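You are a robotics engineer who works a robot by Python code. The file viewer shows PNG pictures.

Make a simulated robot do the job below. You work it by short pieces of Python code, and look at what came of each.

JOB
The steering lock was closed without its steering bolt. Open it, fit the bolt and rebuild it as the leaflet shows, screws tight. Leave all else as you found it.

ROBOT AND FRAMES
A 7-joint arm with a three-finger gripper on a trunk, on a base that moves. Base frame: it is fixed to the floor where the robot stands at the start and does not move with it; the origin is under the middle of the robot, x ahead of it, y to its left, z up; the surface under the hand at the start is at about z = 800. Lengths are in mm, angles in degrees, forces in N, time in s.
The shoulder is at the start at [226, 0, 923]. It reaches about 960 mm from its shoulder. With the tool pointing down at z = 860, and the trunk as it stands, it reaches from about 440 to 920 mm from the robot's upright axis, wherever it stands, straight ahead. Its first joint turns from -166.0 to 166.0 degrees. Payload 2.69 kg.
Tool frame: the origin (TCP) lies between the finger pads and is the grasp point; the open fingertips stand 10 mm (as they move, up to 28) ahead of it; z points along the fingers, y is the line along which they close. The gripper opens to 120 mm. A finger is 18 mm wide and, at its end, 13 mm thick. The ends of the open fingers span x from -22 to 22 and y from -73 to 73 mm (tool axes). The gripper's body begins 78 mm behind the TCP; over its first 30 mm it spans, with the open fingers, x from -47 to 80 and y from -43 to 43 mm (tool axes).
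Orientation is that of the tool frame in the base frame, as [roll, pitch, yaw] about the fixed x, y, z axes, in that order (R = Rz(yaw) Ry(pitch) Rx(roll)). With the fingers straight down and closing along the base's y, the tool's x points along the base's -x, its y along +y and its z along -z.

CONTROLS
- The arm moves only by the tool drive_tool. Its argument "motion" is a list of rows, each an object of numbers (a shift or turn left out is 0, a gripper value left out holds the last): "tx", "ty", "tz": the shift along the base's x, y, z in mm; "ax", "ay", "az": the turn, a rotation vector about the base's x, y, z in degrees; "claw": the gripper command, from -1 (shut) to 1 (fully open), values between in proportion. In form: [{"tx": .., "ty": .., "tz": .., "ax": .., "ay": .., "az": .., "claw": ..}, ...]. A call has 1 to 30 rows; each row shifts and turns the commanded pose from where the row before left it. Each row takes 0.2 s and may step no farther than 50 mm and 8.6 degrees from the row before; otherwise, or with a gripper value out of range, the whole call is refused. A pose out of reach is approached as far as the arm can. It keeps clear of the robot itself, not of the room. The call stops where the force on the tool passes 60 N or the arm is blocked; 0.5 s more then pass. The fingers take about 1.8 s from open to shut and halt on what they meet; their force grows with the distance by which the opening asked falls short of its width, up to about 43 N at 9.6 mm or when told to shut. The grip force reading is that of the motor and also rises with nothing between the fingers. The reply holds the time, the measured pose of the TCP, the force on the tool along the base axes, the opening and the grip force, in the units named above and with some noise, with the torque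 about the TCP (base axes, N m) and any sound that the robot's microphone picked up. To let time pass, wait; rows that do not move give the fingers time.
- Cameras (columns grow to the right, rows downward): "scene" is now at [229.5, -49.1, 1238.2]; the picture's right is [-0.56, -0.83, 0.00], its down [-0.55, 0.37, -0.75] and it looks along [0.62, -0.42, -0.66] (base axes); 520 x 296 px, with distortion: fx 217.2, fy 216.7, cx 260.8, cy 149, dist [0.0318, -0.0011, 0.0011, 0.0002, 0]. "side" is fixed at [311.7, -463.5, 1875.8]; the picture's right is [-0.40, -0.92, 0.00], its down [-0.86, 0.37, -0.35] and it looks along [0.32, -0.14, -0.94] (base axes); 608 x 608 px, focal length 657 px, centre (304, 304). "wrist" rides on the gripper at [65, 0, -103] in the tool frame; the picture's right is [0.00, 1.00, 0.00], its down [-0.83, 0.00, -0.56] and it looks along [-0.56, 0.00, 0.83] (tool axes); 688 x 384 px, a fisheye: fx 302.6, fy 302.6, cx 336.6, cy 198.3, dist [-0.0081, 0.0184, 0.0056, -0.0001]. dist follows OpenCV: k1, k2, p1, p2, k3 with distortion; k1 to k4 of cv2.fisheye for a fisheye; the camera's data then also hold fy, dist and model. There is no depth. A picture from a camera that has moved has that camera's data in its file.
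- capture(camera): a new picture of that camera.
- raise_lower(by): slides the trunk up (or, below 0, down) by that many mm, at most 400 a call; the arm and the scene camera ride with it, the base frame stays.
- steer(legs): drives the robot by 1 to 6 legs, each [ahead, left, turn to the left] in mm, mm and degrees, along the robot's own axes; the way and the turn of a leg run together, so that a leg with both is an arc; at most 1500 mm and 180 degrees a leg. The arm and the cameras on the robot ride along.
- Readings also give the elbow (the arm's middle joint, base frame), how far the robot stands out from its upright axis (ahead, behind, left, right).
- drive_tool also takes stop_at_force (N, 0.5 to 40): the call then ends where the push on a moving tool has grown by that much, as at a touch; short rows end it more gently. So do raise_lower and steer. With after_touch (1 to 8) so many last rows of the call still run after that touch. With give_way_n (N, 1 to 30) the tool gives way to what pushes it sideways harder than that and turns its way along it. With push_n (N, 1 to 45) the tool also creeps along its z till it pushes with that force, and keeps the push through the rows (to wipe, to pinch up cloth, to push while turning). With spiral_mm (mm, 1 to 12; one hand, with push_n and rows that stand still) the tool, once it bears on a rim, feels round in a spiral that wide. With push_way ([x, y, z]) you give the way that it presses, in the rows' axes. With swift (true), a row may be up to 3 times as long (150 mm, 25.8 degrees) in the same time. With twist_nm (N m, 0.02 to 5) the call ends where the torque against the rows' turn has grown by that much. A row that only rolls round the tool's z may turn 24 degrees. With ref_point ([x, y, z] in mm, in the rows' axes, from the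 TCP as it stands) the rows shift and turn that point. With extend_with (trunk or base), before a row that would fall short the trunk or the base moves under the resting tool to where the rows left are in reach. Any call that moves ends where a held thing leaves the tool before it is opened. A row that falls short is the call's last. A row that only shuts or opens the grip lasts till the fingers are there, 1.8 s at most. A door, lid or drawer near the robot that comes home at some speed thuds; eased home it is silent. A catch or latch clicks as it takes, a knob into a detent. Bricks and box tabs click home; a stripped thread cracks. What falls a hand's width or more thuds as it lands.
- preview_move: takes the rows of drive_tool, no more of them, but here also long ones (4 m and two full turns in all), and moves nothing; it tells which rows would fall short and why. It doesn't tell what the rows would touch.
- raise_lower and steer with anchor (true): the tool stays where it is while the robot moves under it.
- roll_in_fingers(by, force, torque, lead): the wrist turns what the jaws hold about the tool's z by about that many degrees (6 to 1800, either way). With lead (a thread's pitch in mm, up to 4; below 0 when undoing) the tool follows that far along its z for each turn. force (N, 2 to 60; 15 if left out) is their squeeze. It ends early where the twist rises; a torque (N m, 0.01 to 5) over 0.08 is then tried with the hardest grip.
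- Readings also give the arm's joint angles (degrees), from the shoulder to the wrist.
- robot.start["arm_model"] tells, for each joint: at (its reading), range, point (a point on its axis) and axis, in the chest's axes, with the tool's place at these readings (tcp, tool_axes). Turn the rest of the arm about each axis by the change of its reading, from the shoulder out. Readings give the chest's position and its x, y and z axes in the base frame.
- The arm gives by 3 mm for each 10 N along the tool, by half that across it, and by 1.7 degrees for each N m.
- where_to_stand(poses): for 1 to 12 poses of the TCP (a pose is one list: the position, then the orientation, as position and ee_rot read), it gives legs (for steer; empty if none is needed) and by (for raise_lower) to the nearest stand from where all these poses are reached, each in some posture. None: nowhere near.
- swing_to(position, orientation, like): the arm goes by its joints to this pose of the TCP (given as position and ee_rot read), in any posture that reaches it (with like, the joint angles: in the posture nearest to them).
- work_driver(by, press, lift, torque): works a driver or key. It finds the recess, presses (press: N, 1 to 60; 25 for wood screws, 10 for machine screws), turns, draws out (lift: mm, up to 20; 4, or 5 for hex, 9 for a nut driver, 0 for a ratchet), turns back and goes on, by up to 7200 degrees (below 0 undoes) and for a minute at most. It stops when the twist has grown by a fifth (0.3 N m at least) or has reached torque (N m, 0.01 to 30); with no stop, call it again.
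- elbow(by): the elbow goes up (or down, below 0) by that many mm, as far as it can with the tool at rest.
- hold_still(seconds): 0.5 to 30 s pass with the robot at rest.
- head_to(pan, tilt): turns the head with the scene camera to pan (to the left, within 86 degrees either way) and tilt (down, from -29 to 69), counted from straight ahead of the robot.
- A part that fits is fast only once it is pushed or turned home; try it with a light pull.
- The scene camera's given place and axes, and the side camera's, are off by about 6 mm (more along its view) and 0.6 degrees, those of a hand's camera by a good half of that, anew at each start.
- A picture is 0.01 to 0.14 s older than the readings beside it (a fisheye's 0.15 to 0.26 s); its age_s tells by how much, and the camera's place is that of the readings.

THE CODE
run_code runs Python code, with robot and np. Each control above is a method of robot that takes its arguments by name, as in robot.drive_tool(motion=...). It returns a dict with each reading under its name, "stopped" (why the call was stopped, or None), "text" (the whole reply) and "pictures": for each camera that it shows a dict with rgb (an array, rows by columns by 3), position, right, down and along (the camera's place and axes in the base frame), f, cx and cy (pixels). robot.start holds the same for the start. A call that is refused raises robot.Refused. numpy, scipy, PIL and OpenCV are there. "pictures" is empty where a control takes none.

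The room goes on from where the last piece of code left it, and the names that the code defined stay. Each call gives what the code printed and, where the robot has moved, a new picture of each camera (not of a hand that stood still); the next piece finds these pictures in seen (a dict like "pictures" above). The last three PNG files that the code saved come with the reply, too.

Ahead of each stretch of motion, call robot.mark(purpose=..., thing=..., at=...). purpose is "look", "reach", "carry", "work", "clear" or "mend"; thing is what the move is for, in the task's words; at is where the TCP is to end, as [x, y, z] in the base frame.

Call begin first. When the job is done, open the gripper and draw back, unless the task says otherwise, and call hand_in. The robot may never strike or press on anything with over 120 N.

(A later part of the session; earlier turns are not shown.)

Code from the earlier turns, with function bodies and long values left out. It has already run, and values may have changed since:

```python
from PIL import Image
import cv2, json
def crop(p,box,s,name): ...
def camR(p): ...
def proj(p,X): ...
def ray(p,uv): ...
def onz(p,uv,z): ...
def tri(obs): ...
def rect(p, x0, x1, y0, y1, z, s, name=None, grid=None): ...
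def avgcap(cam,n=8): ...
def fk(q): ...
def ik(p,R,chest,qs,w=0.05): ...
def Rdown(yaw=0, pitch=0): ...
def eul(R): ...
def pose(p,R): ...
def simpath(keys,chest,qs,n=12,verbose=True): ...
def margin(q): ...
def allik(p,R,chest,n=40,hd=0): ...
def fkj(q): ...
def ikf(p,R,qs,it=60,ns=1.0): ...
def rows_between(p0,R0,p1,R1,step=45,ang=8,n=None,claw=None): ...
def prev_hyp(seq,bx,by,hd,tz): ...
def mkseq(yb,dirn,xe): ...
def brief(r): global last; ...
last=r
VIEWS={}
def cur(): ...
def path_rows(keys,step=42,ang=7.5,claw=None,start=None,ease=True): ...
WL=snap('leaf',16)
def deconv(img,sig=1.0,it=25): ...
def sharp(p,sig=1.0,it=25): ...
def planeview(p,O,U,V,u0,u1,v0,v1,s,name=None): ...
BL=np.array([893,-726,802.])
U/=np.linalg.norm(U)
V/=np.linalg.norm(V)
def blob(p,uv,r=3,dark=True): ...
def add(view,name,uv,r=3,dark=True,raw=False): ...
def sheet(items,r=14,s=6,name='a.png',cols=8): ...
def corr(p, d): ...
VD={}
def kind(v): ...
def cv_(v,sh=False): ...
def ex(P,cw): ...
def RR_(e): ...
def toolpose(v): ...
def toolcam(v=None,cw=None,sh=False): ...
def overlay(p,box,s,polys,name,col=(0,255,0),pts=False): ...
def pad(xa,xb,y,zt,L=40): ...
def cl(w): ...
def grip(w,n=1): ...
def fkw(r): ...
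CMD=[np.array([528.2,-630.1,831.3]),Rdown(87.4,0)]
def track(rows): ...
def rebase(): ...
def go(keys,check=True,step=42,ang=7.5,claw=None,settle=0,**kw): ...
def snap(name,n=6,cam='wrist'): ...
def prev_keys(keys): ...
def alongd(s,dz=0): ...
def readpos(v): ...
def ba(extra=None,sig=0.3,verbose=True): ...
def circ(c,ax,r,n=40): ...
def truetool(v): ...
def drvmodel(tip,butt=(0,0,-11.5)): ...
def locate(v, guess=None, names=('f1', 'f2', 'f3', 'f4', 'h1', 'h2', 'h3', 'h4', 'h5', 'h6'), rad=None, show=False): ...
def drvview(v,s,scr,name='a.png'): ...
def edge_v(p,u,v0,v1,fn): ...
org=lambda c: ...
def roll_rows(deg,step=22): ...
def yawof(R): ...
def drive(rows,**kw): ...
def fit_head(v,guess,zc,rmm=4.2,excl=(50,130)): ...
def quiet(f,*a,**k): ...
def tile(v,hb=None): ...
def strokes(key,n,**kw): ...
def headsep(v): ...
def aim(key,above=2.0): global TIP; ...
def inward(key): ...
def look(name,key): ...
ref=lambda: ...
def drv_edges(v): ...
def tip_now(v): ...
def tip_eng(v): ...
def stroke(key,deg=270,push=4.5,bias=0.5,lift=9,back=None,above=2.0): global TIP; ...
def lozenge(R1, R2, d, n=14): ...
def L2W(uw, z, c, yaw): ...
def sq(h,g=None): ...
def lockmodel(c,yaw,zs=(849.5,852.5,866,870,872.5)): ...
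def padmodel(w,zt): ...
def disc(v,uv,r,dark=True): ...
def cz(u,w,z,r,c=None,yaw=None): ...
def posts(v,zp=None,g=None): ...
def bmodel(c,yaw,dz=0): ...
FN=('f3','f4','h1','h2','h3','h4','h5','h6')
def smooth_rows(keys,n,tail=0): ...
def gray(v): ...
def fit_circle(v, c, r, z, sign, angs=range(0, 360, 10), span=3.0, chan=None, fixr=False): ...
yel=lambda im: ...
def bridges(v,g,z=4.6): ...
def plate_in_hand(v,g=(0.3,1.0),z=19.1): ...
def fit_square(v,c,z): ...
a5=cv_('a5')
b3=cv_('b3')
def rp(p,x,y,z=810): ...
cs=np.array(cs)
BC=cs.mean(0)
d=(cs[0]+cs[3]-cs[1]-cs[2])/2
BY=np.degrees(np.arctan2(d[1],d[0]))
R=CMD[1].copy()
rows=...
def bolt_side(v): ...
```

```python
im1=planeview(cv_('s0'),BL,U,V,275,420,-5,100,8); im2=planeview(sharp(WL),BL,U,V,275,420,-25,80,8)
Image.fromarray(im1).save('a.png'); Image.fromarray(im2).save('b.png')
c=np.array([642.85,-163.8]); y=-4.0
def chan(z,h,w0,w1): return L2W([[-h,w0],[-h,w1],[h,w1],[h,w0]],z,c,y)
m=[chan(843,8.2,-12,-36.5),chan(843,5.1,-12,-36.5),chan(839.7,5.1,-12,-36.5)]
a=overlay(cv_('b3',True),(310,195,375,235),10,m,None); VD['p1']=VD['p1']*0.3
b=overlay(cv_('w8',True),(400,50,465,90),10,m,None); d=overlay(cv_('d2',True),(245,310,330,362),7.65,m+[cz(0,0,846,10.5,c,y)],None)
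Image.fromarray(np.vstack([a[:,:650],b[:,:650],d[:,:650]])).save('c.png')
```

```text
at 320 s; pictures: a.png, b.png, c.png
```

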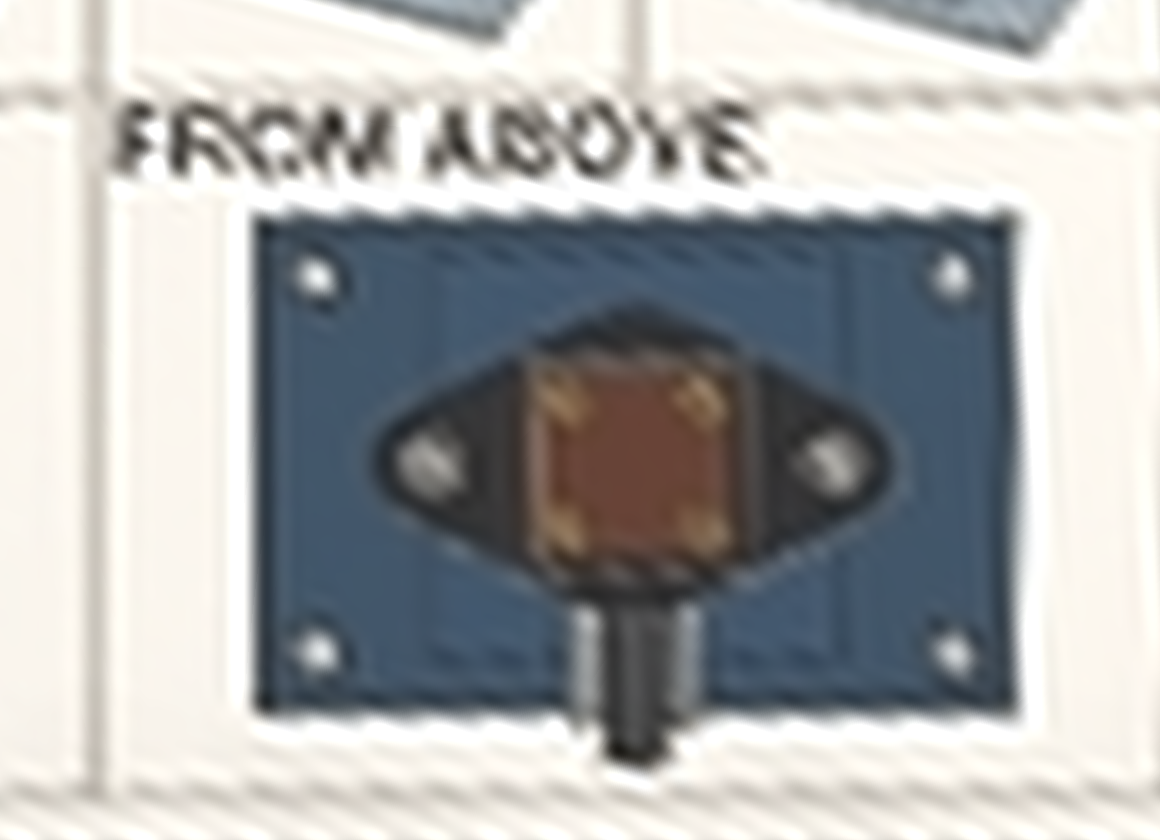

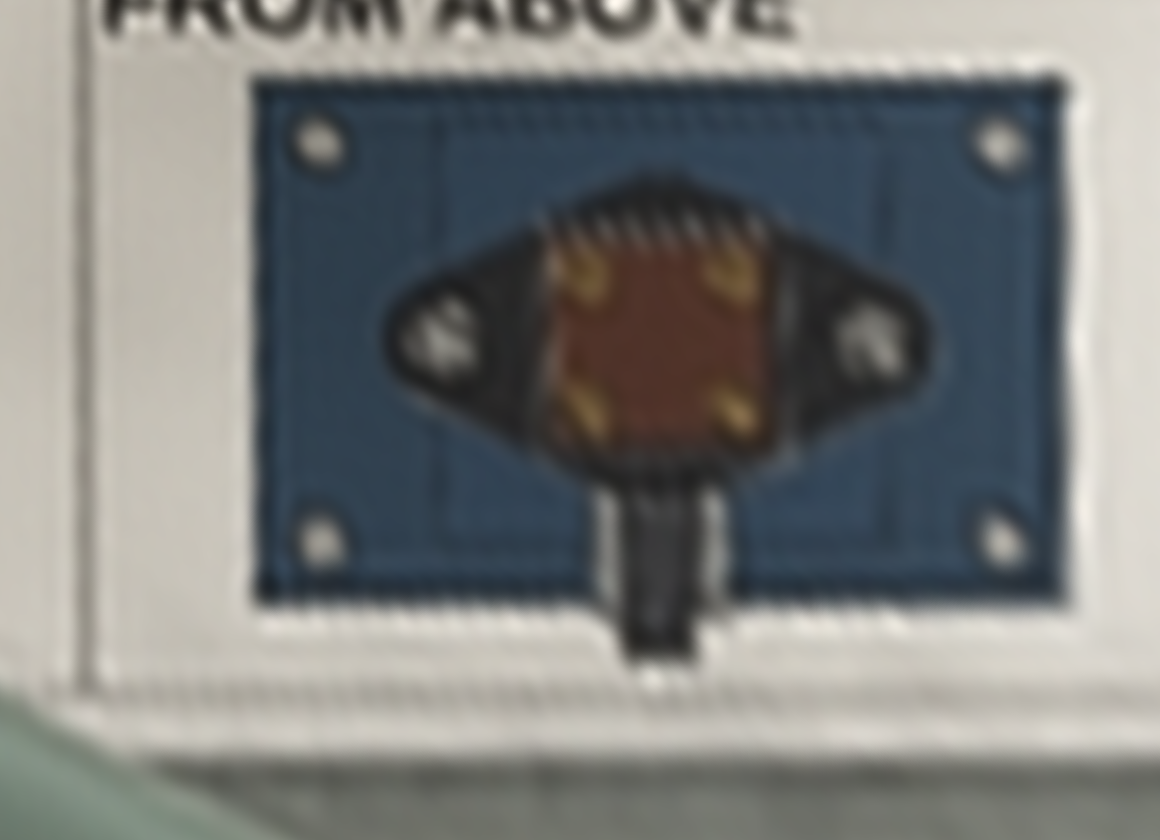

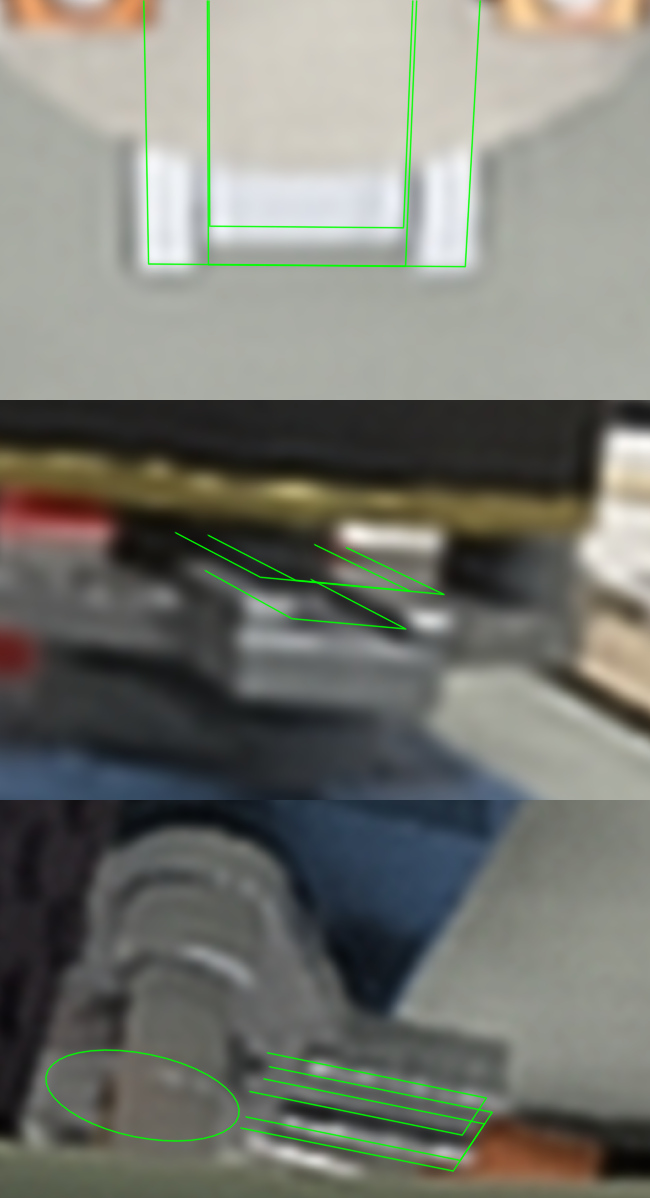

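```python
BC=np.array([636.9,-420.1,811.7]); BY=107.6; Rb=Rdown(BY)
tgt=np.r_[BC[:2],838.5]-Rb@[7.0,0.45,0]
robot.mark(purpose="reach",thing="the steering bolt",at=[float(tgt[0]),float(tgt[1]),835])
go([(tgt+[-1,12,22],Rb),(tgt+[0.5,0,4],Rb)],step=24,claw=cl(20),settle=2)
snap('d3',10); tp,tR,_=locate('d3')
def boltbox(c,yaw,z0,z1,L=31.4,W=9.4): return [L2W(sq(W/2,L/2),z,c,yaw) for z in(z0,z1)]
overlay(cv_('d3',True),(280,80,410,220),8,boltbox(BC,BY,805,811.7)+[tp+np.array(x)@tR.T for x in padmodel(last['grip_width'],27.5)],'a.png')
print(tR.T@(BC-tp))
```

```text
clock: 321.5 | position: [634.9, -411.2, 843.8] | ee_rot: [179.9, 0.3, -72.8] | ft_force: [-0.3, 0.7, 0.5] | ft_torque: [-0.02, 0.0, -0.04] | grip_width: 19.9 | grip_force: 0.2 | joint angles: [-20.9, 93.2, 85.8, 113.6, 85.5, 92.8, 23.2] | stopped: None
    ['mean force: [-0.18, -0.21, 0.05]', "joints allow a turn about the tool's z of: [140.0, -200.0]"]
d3 cmd [ 635.71 -413.29  842.5 ] read-cmd [-0.81  2.09  1.3 ] cam-cmd [-2.6   2.25  0.82] rot err [ 0.25 -0.   -0.4 ]
locate {'h1': [0.1, 0.0], 'h2': [-0.0, -0.1], 'h3': [2.8, 0.1], 'h5': [-0.1, -0.1]}
  true tcp [ 634.34 -411.51  842.84] true-cmd [-1.38  1.79  0.34] true-read [-0.56 -0.31 -0.96]
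[ 9.1   0.16 31.1 ]
at 322 s; pictures: scene, wrist, side, a.png
```

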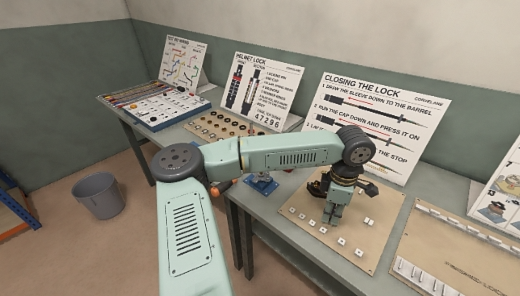

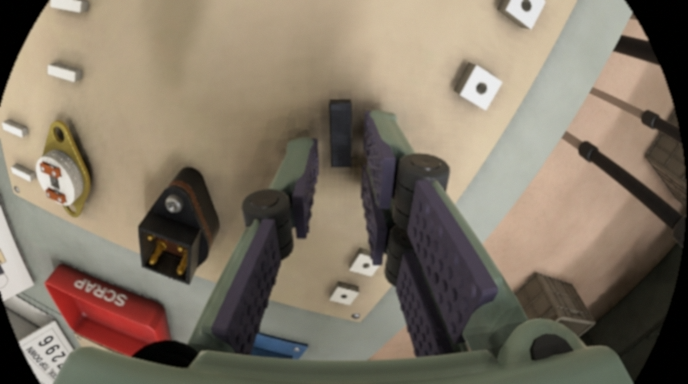

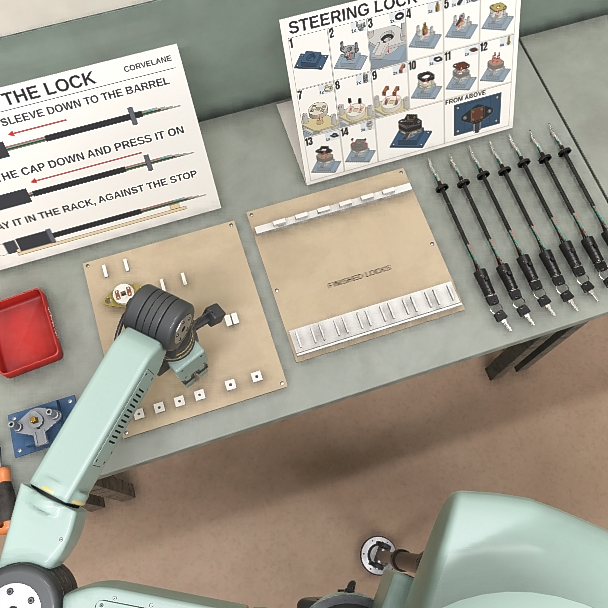

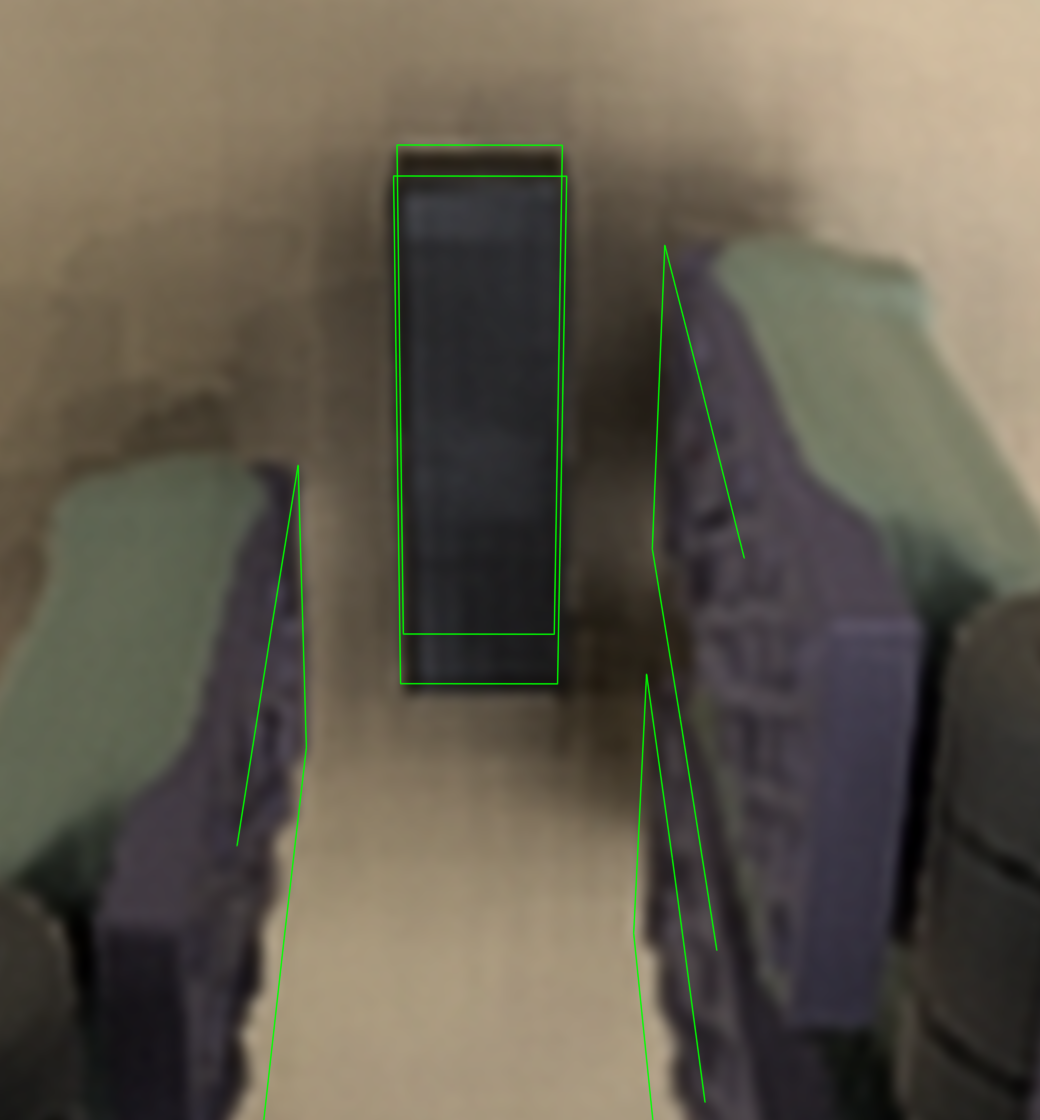

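```python
snap('sd3',8,'side')
drive([dict(tx=0.6,ty=-2.0,tz=-3.,claw=cl(16)),dict(tz=-3.),dict(tz=-2.)],stop_at_force=3)
drive([dict(claw=cl(3)),dict(tx=0.),dict(tx=0.)])
snap('d4',10); tp,tR,_=locate('d4'); print(tR.T@(BC-tp))
overlay(cv_('d4',True),(280,80,410,220),8,boltbox(BC,BY,805,811.7),'a.png')
crop(VIEWS['sd3'],(0,385,90,465),12,'b.png')
```

```text
clock: 322.4 | position: [634.0, -414.7, 836.9] | ee_rot: [-180.0, 0.4, -72.3] | ft_force: [1.2, -0.6, 0.1] | ft_torque: [0.02, -0.03, 0.01] | grip_width: 15.8 | grip_force: 0.0 | joint angles: [-20.7, 92.8, 86.5, 113.7, 86.2, 92.3, 22.4] | stopped: None
    ["joints allow a turn about the tool's z of: [150.0, -200.0]"]
clock: 323.6 | position: [633.9, -414.8, 836.7] | ee_rot: [-180.0, 0.4, -72.3] | ft_force: [0.0, -0.3, -0.1] | ft_torque: [-0.01, 0.0, -0.01] | grip_width: 10.0 | grip_force: 25.7 | joint angles: [-20.7, 92.8, 86.6, 113.7, 86.2, 92.3, 22.4] | stopped: None
    ['mean force: [0.22, 0.01, -0.04]', "joints allow a turn about the tool's z of: [150.0, -200.0]"]
d4 cmd [ 636.31 -415.29  834.5 ] read-cmd [-2.41  0.49  2.2 ] cam-cmd [-2.39  1.83  1.37] rot err [0.29 0.02 0.11]
locate {'h1': [0.4, 0.0], 'h2': [-0.1, -0.1], 'h3': [3.1, -3.5], 'h5': [-0.2, 0.3], 'h6': [0.1, -0.1]}
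  true tcp [ 634.27 -414.04  836.09] true-cmd [-2.04  1.25  1.59] true-read [ 0.37  0.76 -0.61]
[ 6.68 -0.63 24.36]
at 324 s; pictures: scene, wrist, side, a.png, b.png
```

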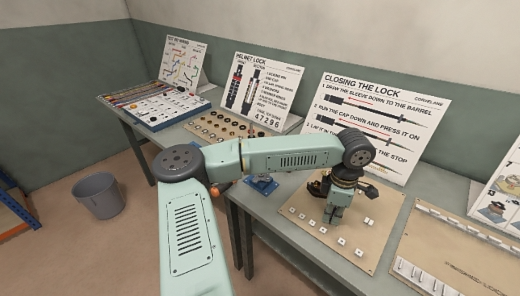

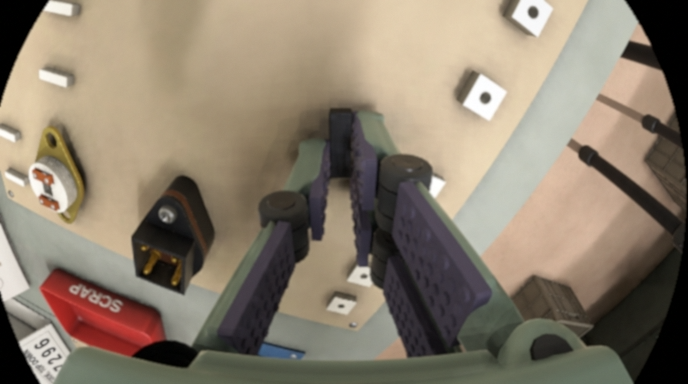

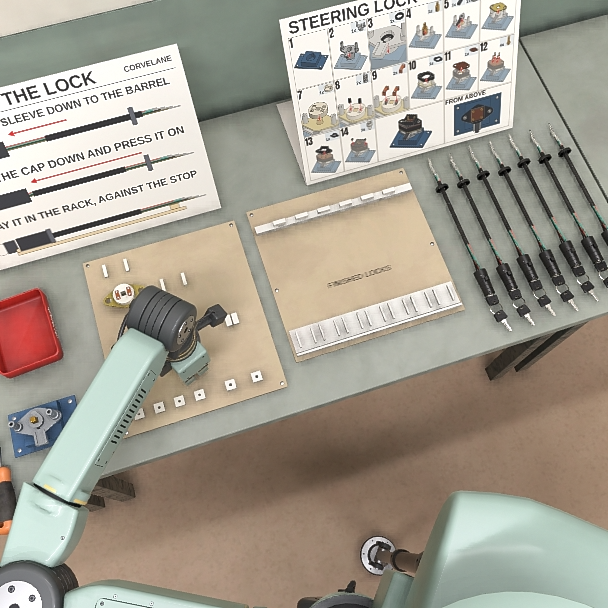

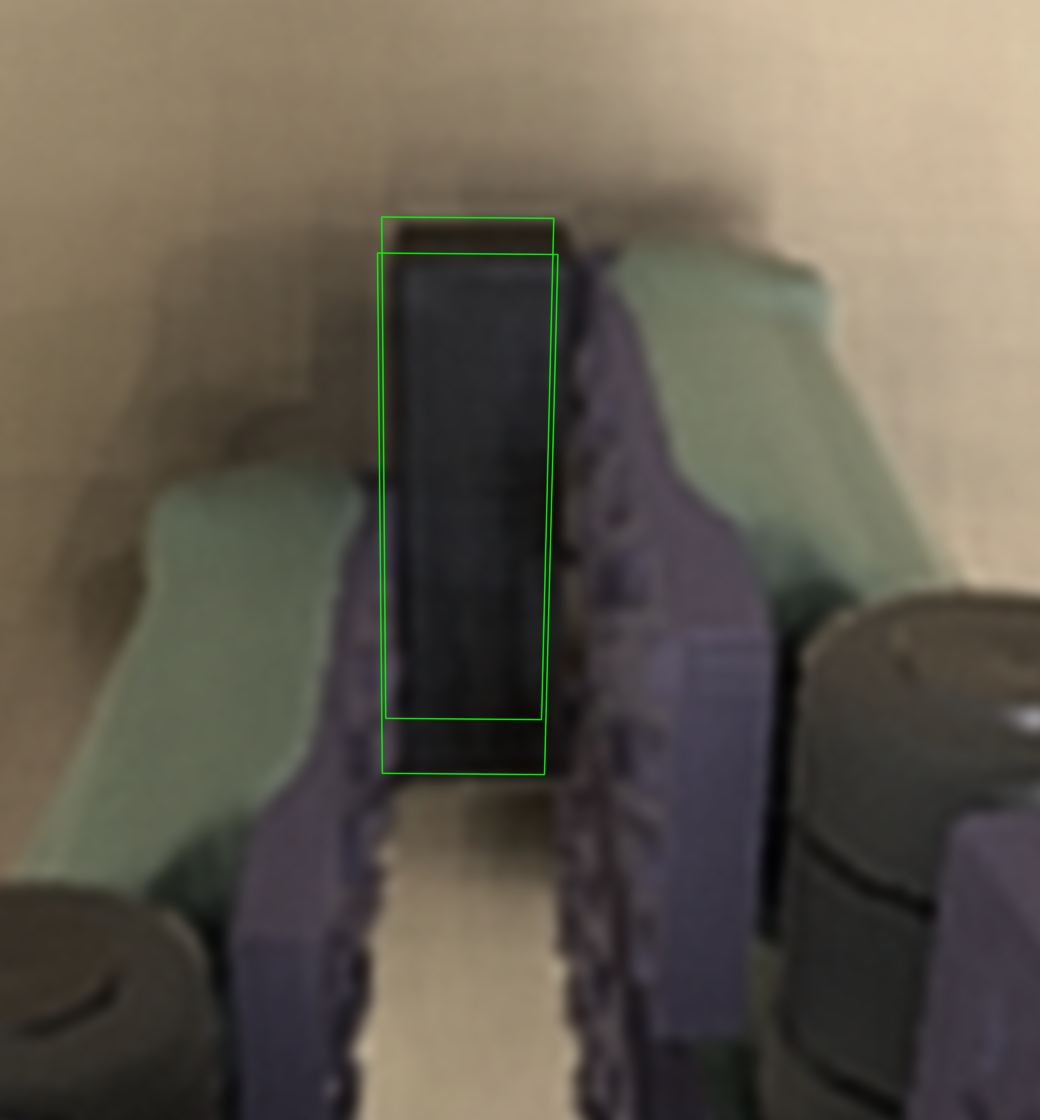

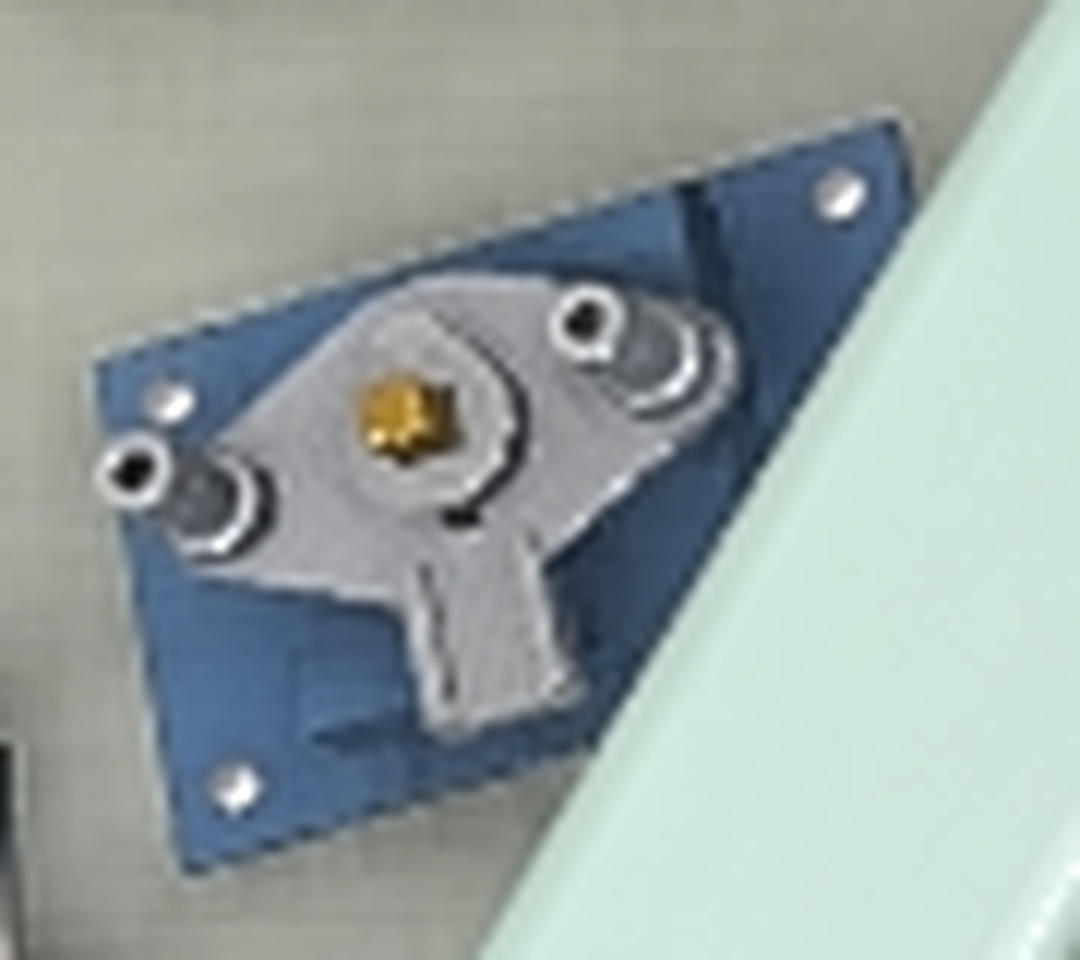

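```python
LC=np.array([642.75,-164.0]); LY=-4.1; RL=Rdown(180+LY)
BOLT_T=np.array([6.2,0.2,24.4])
tg=L2W([0,-28.3],847.0,LC,LY)-RL@BOLT_T; print(tg)
robot.mark(purpose="carry",thing="the steering bolt, into its channel",at=[float(a) for a in tg])
go([(CMD[0]+[0,1,25],CMD[1]),([615,-330,895],Rdown(140)),([606,-205,912],Rdown(174)),(tg+[0,-1,28],RL),(tg+[0.5,-0.5,9],RL)],step=32,settle=2)
snap('d5',12); tp,tR,_=locate('d5',names=FN); c,y,l=posts('d5'); print(c,y,l,yawof(tR)-180)
crop(sharp(VIEWS['d5']),(250,30,430,200),7,'a.png')
```

```text
[ 608.35 -161.33  871.4 ]
clock: 326.5 | position: [606.4, -161.2, 877.9] | ee_rot: [179.9, 0.0, -4.1] | ft_force: [-0.9, -1.1, -0.6] | ft_torque: [0.01, 0.02, -0.01] | grip_width: 10.0 | grip_force: 25.8 | joint angles: [-42.3, 97.0, 84.5, 97.5, 82.3, 94.6, -8.4] | stopped: None
    ['mean force: [0.28, -0.2, -0.52]', "joints allow a turn about the tool's z of: [180.0, -170.0]"]
d5 cmd [ 608.85 -161.83  880.4 ] read-cmd [-2.45  0.63 -2.5 ] cam-cmd [-3.57 -1.08 -2.36] rot err [ 0.03  0.08 -0.06]
locate {'f3': [0.2, 0.5], 'f4': [-0.2, -0.1], 'h1': [-0.1, -0.0], 'h2': [-0.1, -0.1], 'h3': [0.1, -0.0], 'h4': [0.1, 0.0], 'h5': [-0.1, -0.1]}
  true tcp [ 606.55 -161.1   878.46] true-cmd [-2.3   0.73 -1.94] true-read [0.15 0.1  0.56]
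[ 642.79 -163.98  868.91] -3.879279302612123 57.87259009141554 -4.137915903048992
at 327 s; pictures: scene, wrist, side, a.png
```

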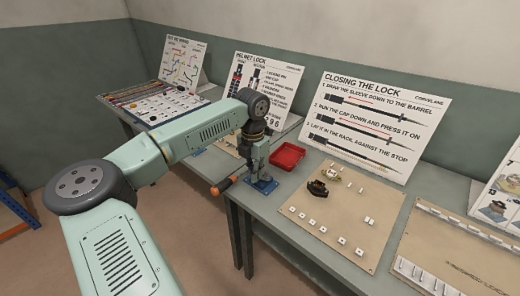

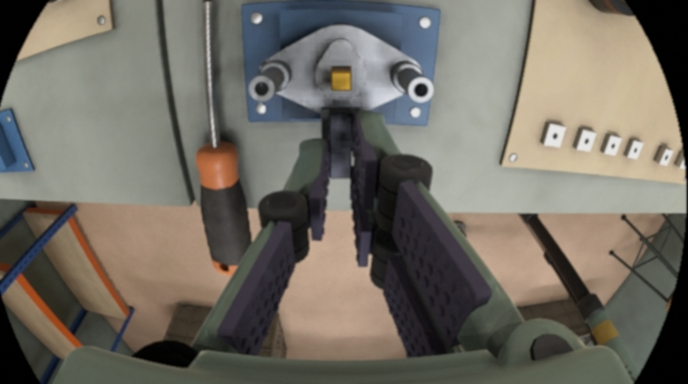

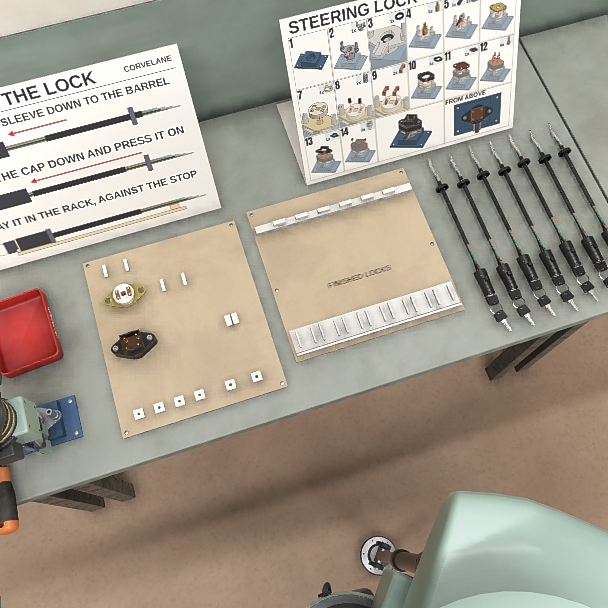

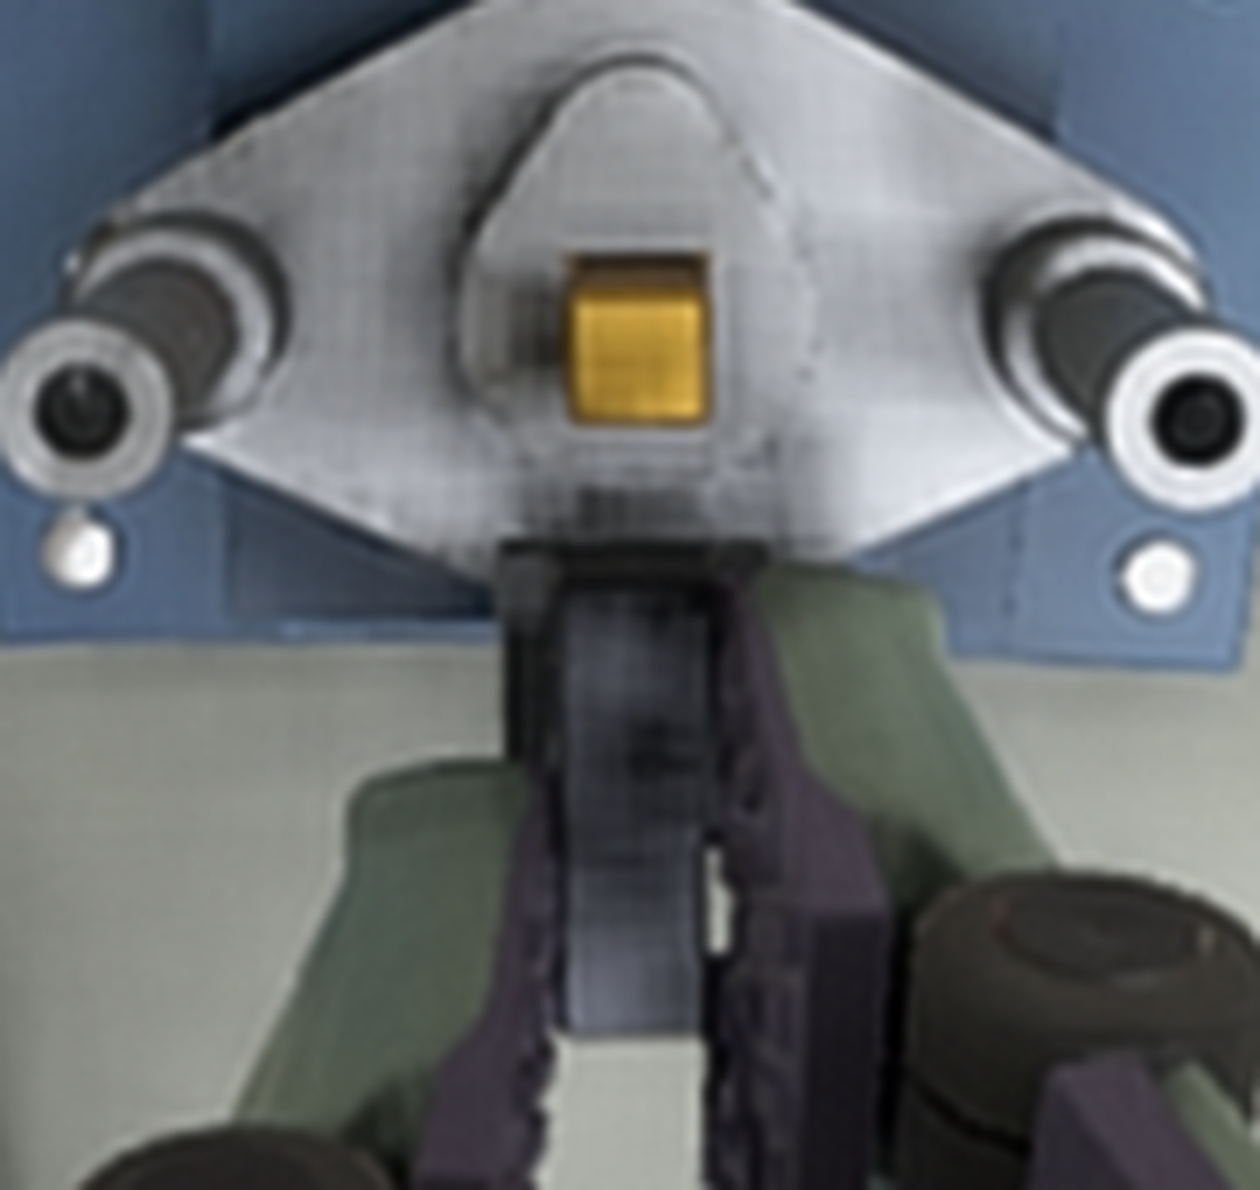

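```python
def boltpos(v):
    tp,tR=truetool(v); X=tp+tR@BOLT_T; c,y,_=posts(v); b=np.array([np.cos(np.radians(y)),np.sin(np.radians(y))]); d=X[:2]-c[:2]
    print('bolt u,w,ztop',round(d@[-b[1],b[0]],2),round(d@b,2),round(X[2],2),'yaw diff',round(yawof(tR)-180-y,2))
boltpos('d5')
drive([dict(tx=1.8,ty=-0.2,tz=-1.5,az=0.2),dict(tz=-1.5)]+[dict(tz=-1.0)]*8,stop_at_force=2)
snap('d6',12); quiet(locate,'d6',names=FN); boltpos('d6')
crop(sharp(VIEWS['d6']),(250,30,430,200),7,'a.png')
```

```text
bolt u,w,ztop 0.22 -30.17 854.05 yaw diff -0.26
clock: 328.7 | position: [609.5, -160.0, 871.1] | ee_rot: [179.8, 0.0, -4.2] | ft_force: [-0.3, -0.3, -0.8] | ft_torque: [-0.01, 0.02, -0.01] | grip_width: 10.0 | grip_force: 24.4 | joint angles: [-42.0, 96.5, 85.1, 97.2, 82.8, 94.0, -8.3] | stopped: None
    ["joints allow a turn about the tool's z of: [180.0, -170.0]"]
d6 cmd [ 610.65 -162.03  869.4 ] read-cmd [-1.15  2.03  1.7 ] cam-cmd [-2.48  0.31  2.58] rot err [-0.05  0.02 -0.11]
bolt u,w,ztop 0.6 -27.83 847.56 yaw diff -0.39
at 329 s; pictures: scene, wrist, side, a.png
```

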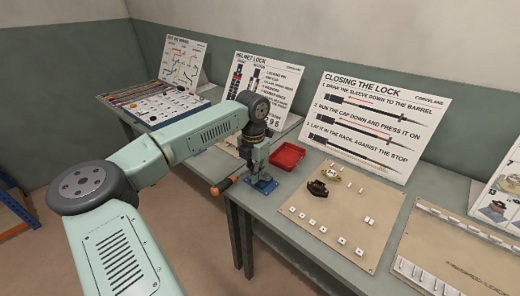

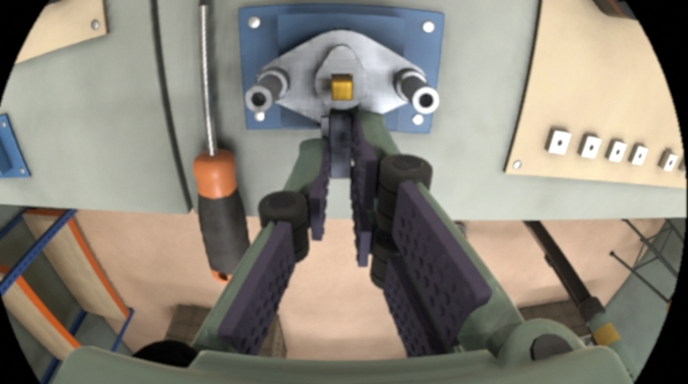

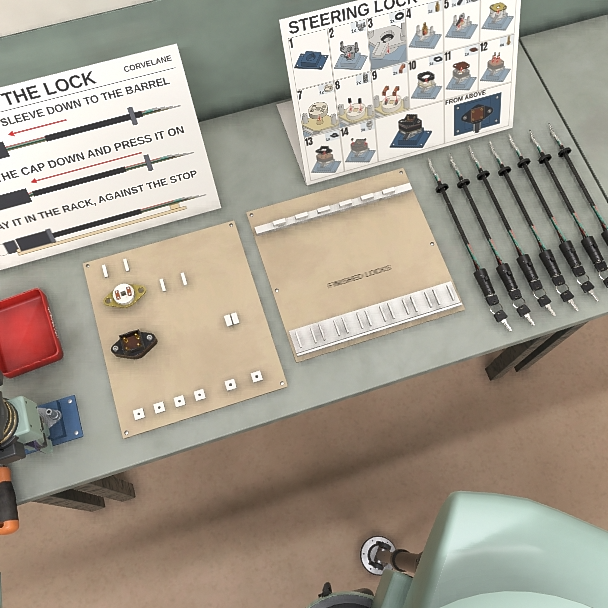

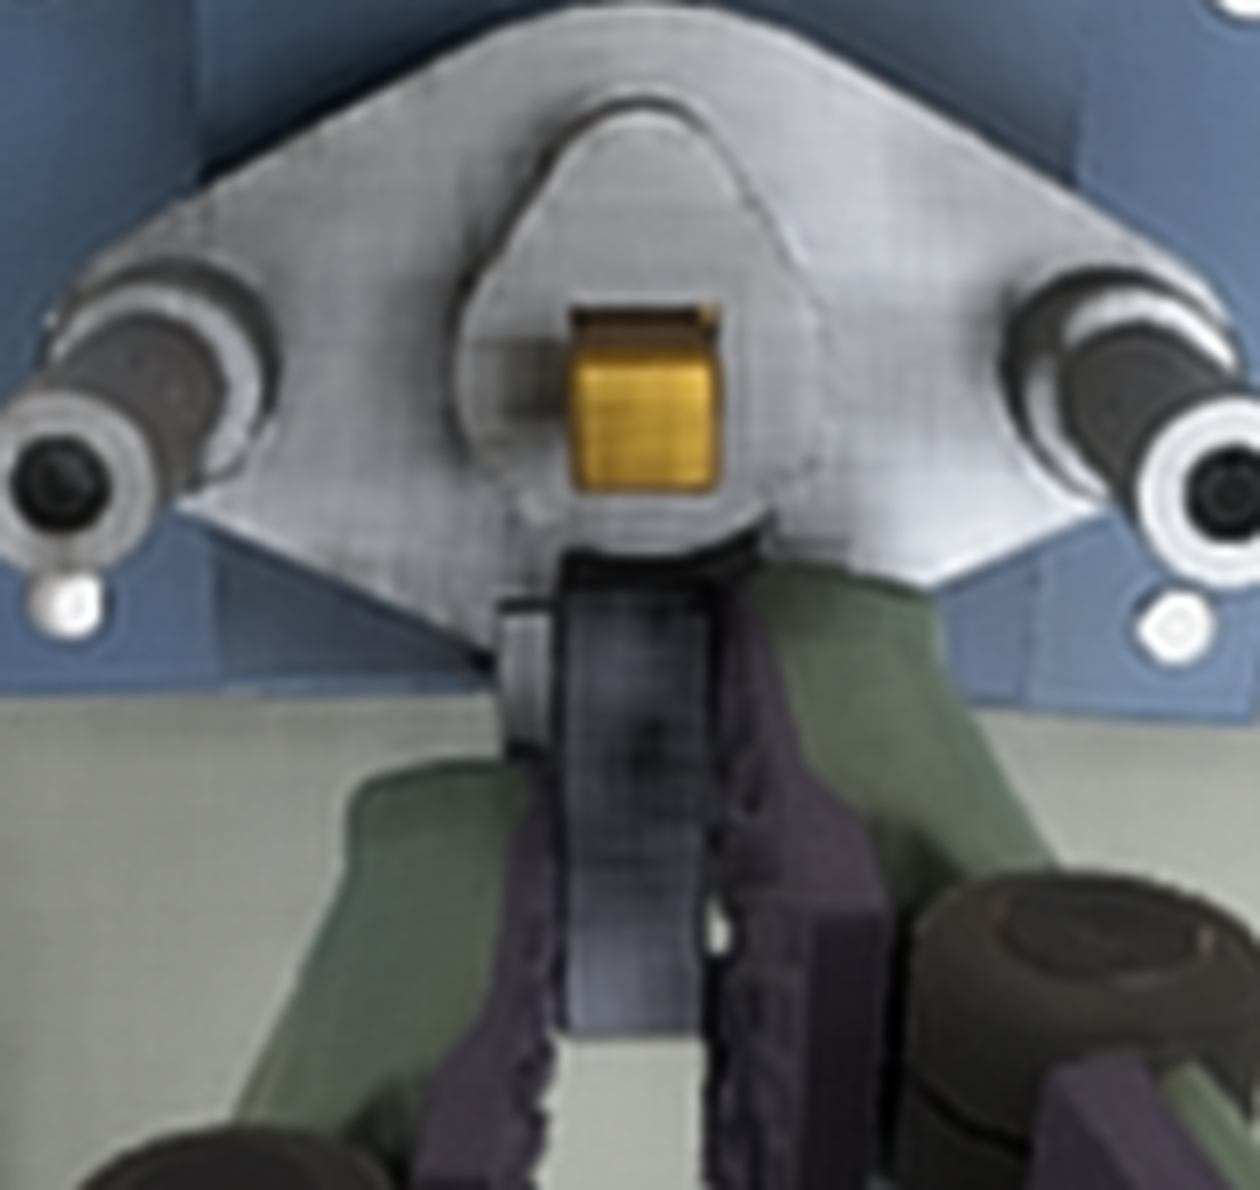

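```python
drive([dict(ty=-0.4,tz=-0.7)]+[dict(tz=-0.7)]*6,stop_at_force=1.5)
snap('d7',12); quiet(locate,'d7',names=FN); boltpos('d7')
crop(sharp(VIEWS['d7']),(250,30,430,200),7,'a.png')
```

```text
clock: 329.6 | position: [608.8, -161.0, 871.3] | ee_rot: [179.8, 0.0, -4.2] | ft_force: [-0.1, -0.3, 0.2] | ft_torque: [0.02, 0.0, 0.03] | grip_width: 10.0 | grip_force: 25.2 | joint angles: [-42.0, 96.4, 85.2, 97.3, 82.9, 94.0, -8.3] | stopped: stopped in row 2: the force on the tool changed by as much as was asked; the commanded pose now lies on the row's line, as far along as the tool got
    ["joints allow a turn about the tool's z of: [180.0, -170.0]", "stopped in row 2: the force on the tool changed by as much as was asked; the commanded pose now lies on the row's line, as far along as the tool got"]
d7 cmd [ 610.65 -162.43  871.3 ] read-cmd [-1.85  1.43  0.  ] cam-cmd [-1.09  0.75 -1.01] rot err [-0.01  0.03 -0.26]
bolt u,w,ztop 0.58 -27.9 846.16 yaw diff -0.49
at 330 s; pictures: scene, wrist, side, a.png
```

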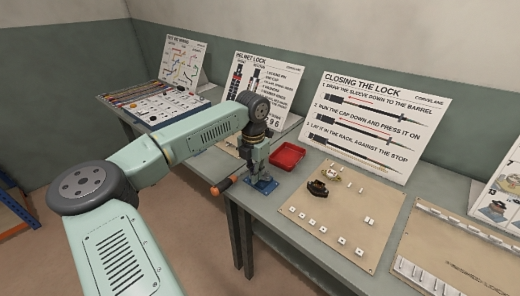

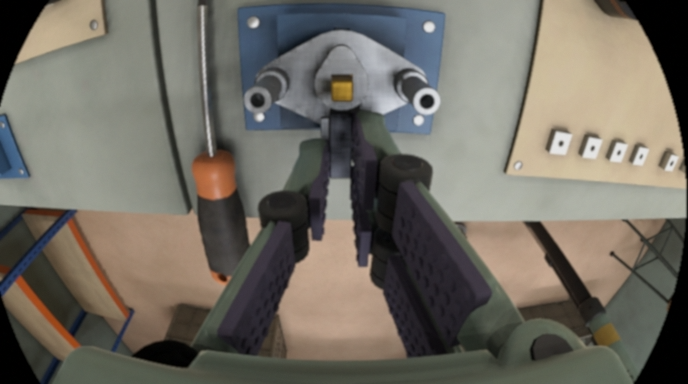

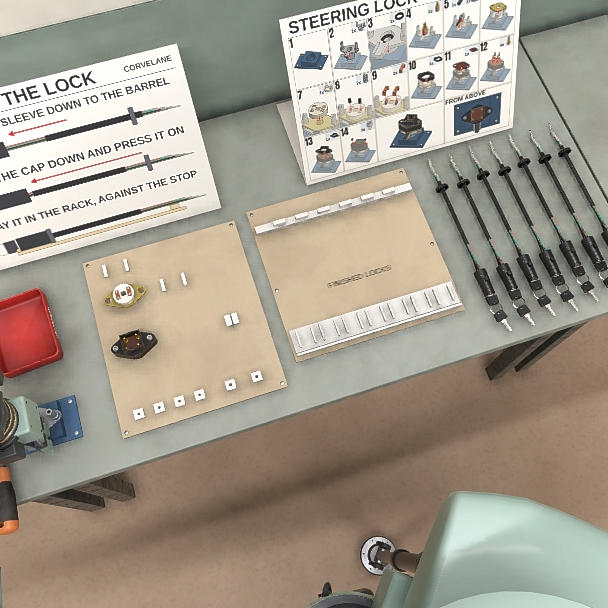

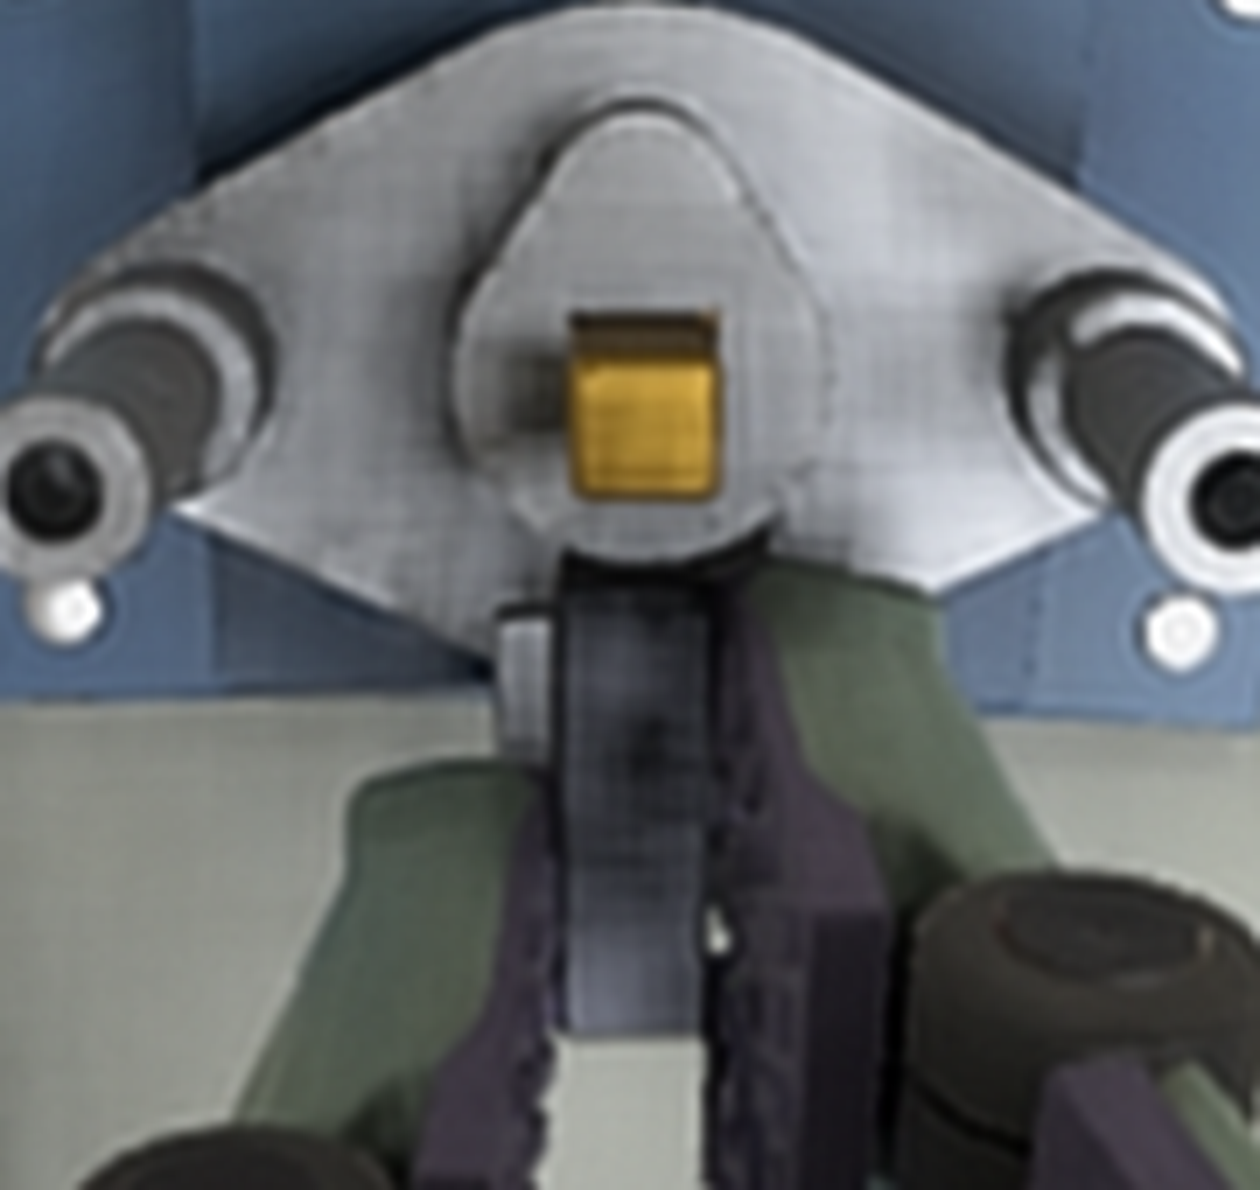

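```python
robot.mark(purpose="clear",thing="the steering bolt",at=[610,-162,900])
drive([dict(claw=cl(20)),dict(tz=4.),dict(tz=10.),dict(tz=10.,claw=cl(34)),dict(tx=0.),dict(tx=0.)])
snap('d8',12); quiet(locate,'d8',names=FN); c,y,l=posts('d8'); print(c,y,l)
bc=L2W([0,-27.9],846,c,y)
a=overlay(cv_('d8',True),(290,30,395,175),7,[],None); b=overlay(cv_('d8',True),(290,30,395,175),7,boltbox(bc,y,839.6,846.1)[1:],None)
Image.fromarray(np.hstack([a,b])).save('a.png')
```

```text
clock: 331.2 | position: [609.4, -161.7, 894.2] | ee_rot: [179.8, 0.0, -4.2] | ft_force: [-0.9, 0.3, -0.1] | ft_torque: [0.01, 0.0, -0.02] | grip_width: 34.6 | grip_force: 0.1 | joint angles: [-41.8, 98.2, 83.3, 96.4, 80.9, 95.6, -8.1] | stopped: None
    ['mean force: [0.1, -0.8, 0.23]', "joints allow a turn about the tool's z of: [180.0, -170.0]"]
d8 cmd [ 610.65 -162.43  895.3 ] read-cmd [-1.25  0.73 -1.1 ] cam-cmd [-2.2  -1.16  0.63] rot err [ 0.   -0.02 -0.23]
[ 642.76 -164.18  868.91] -4.115443012178627 58.15624470205076
at 331 s; pictures: scene, wrist, side, a.png
```

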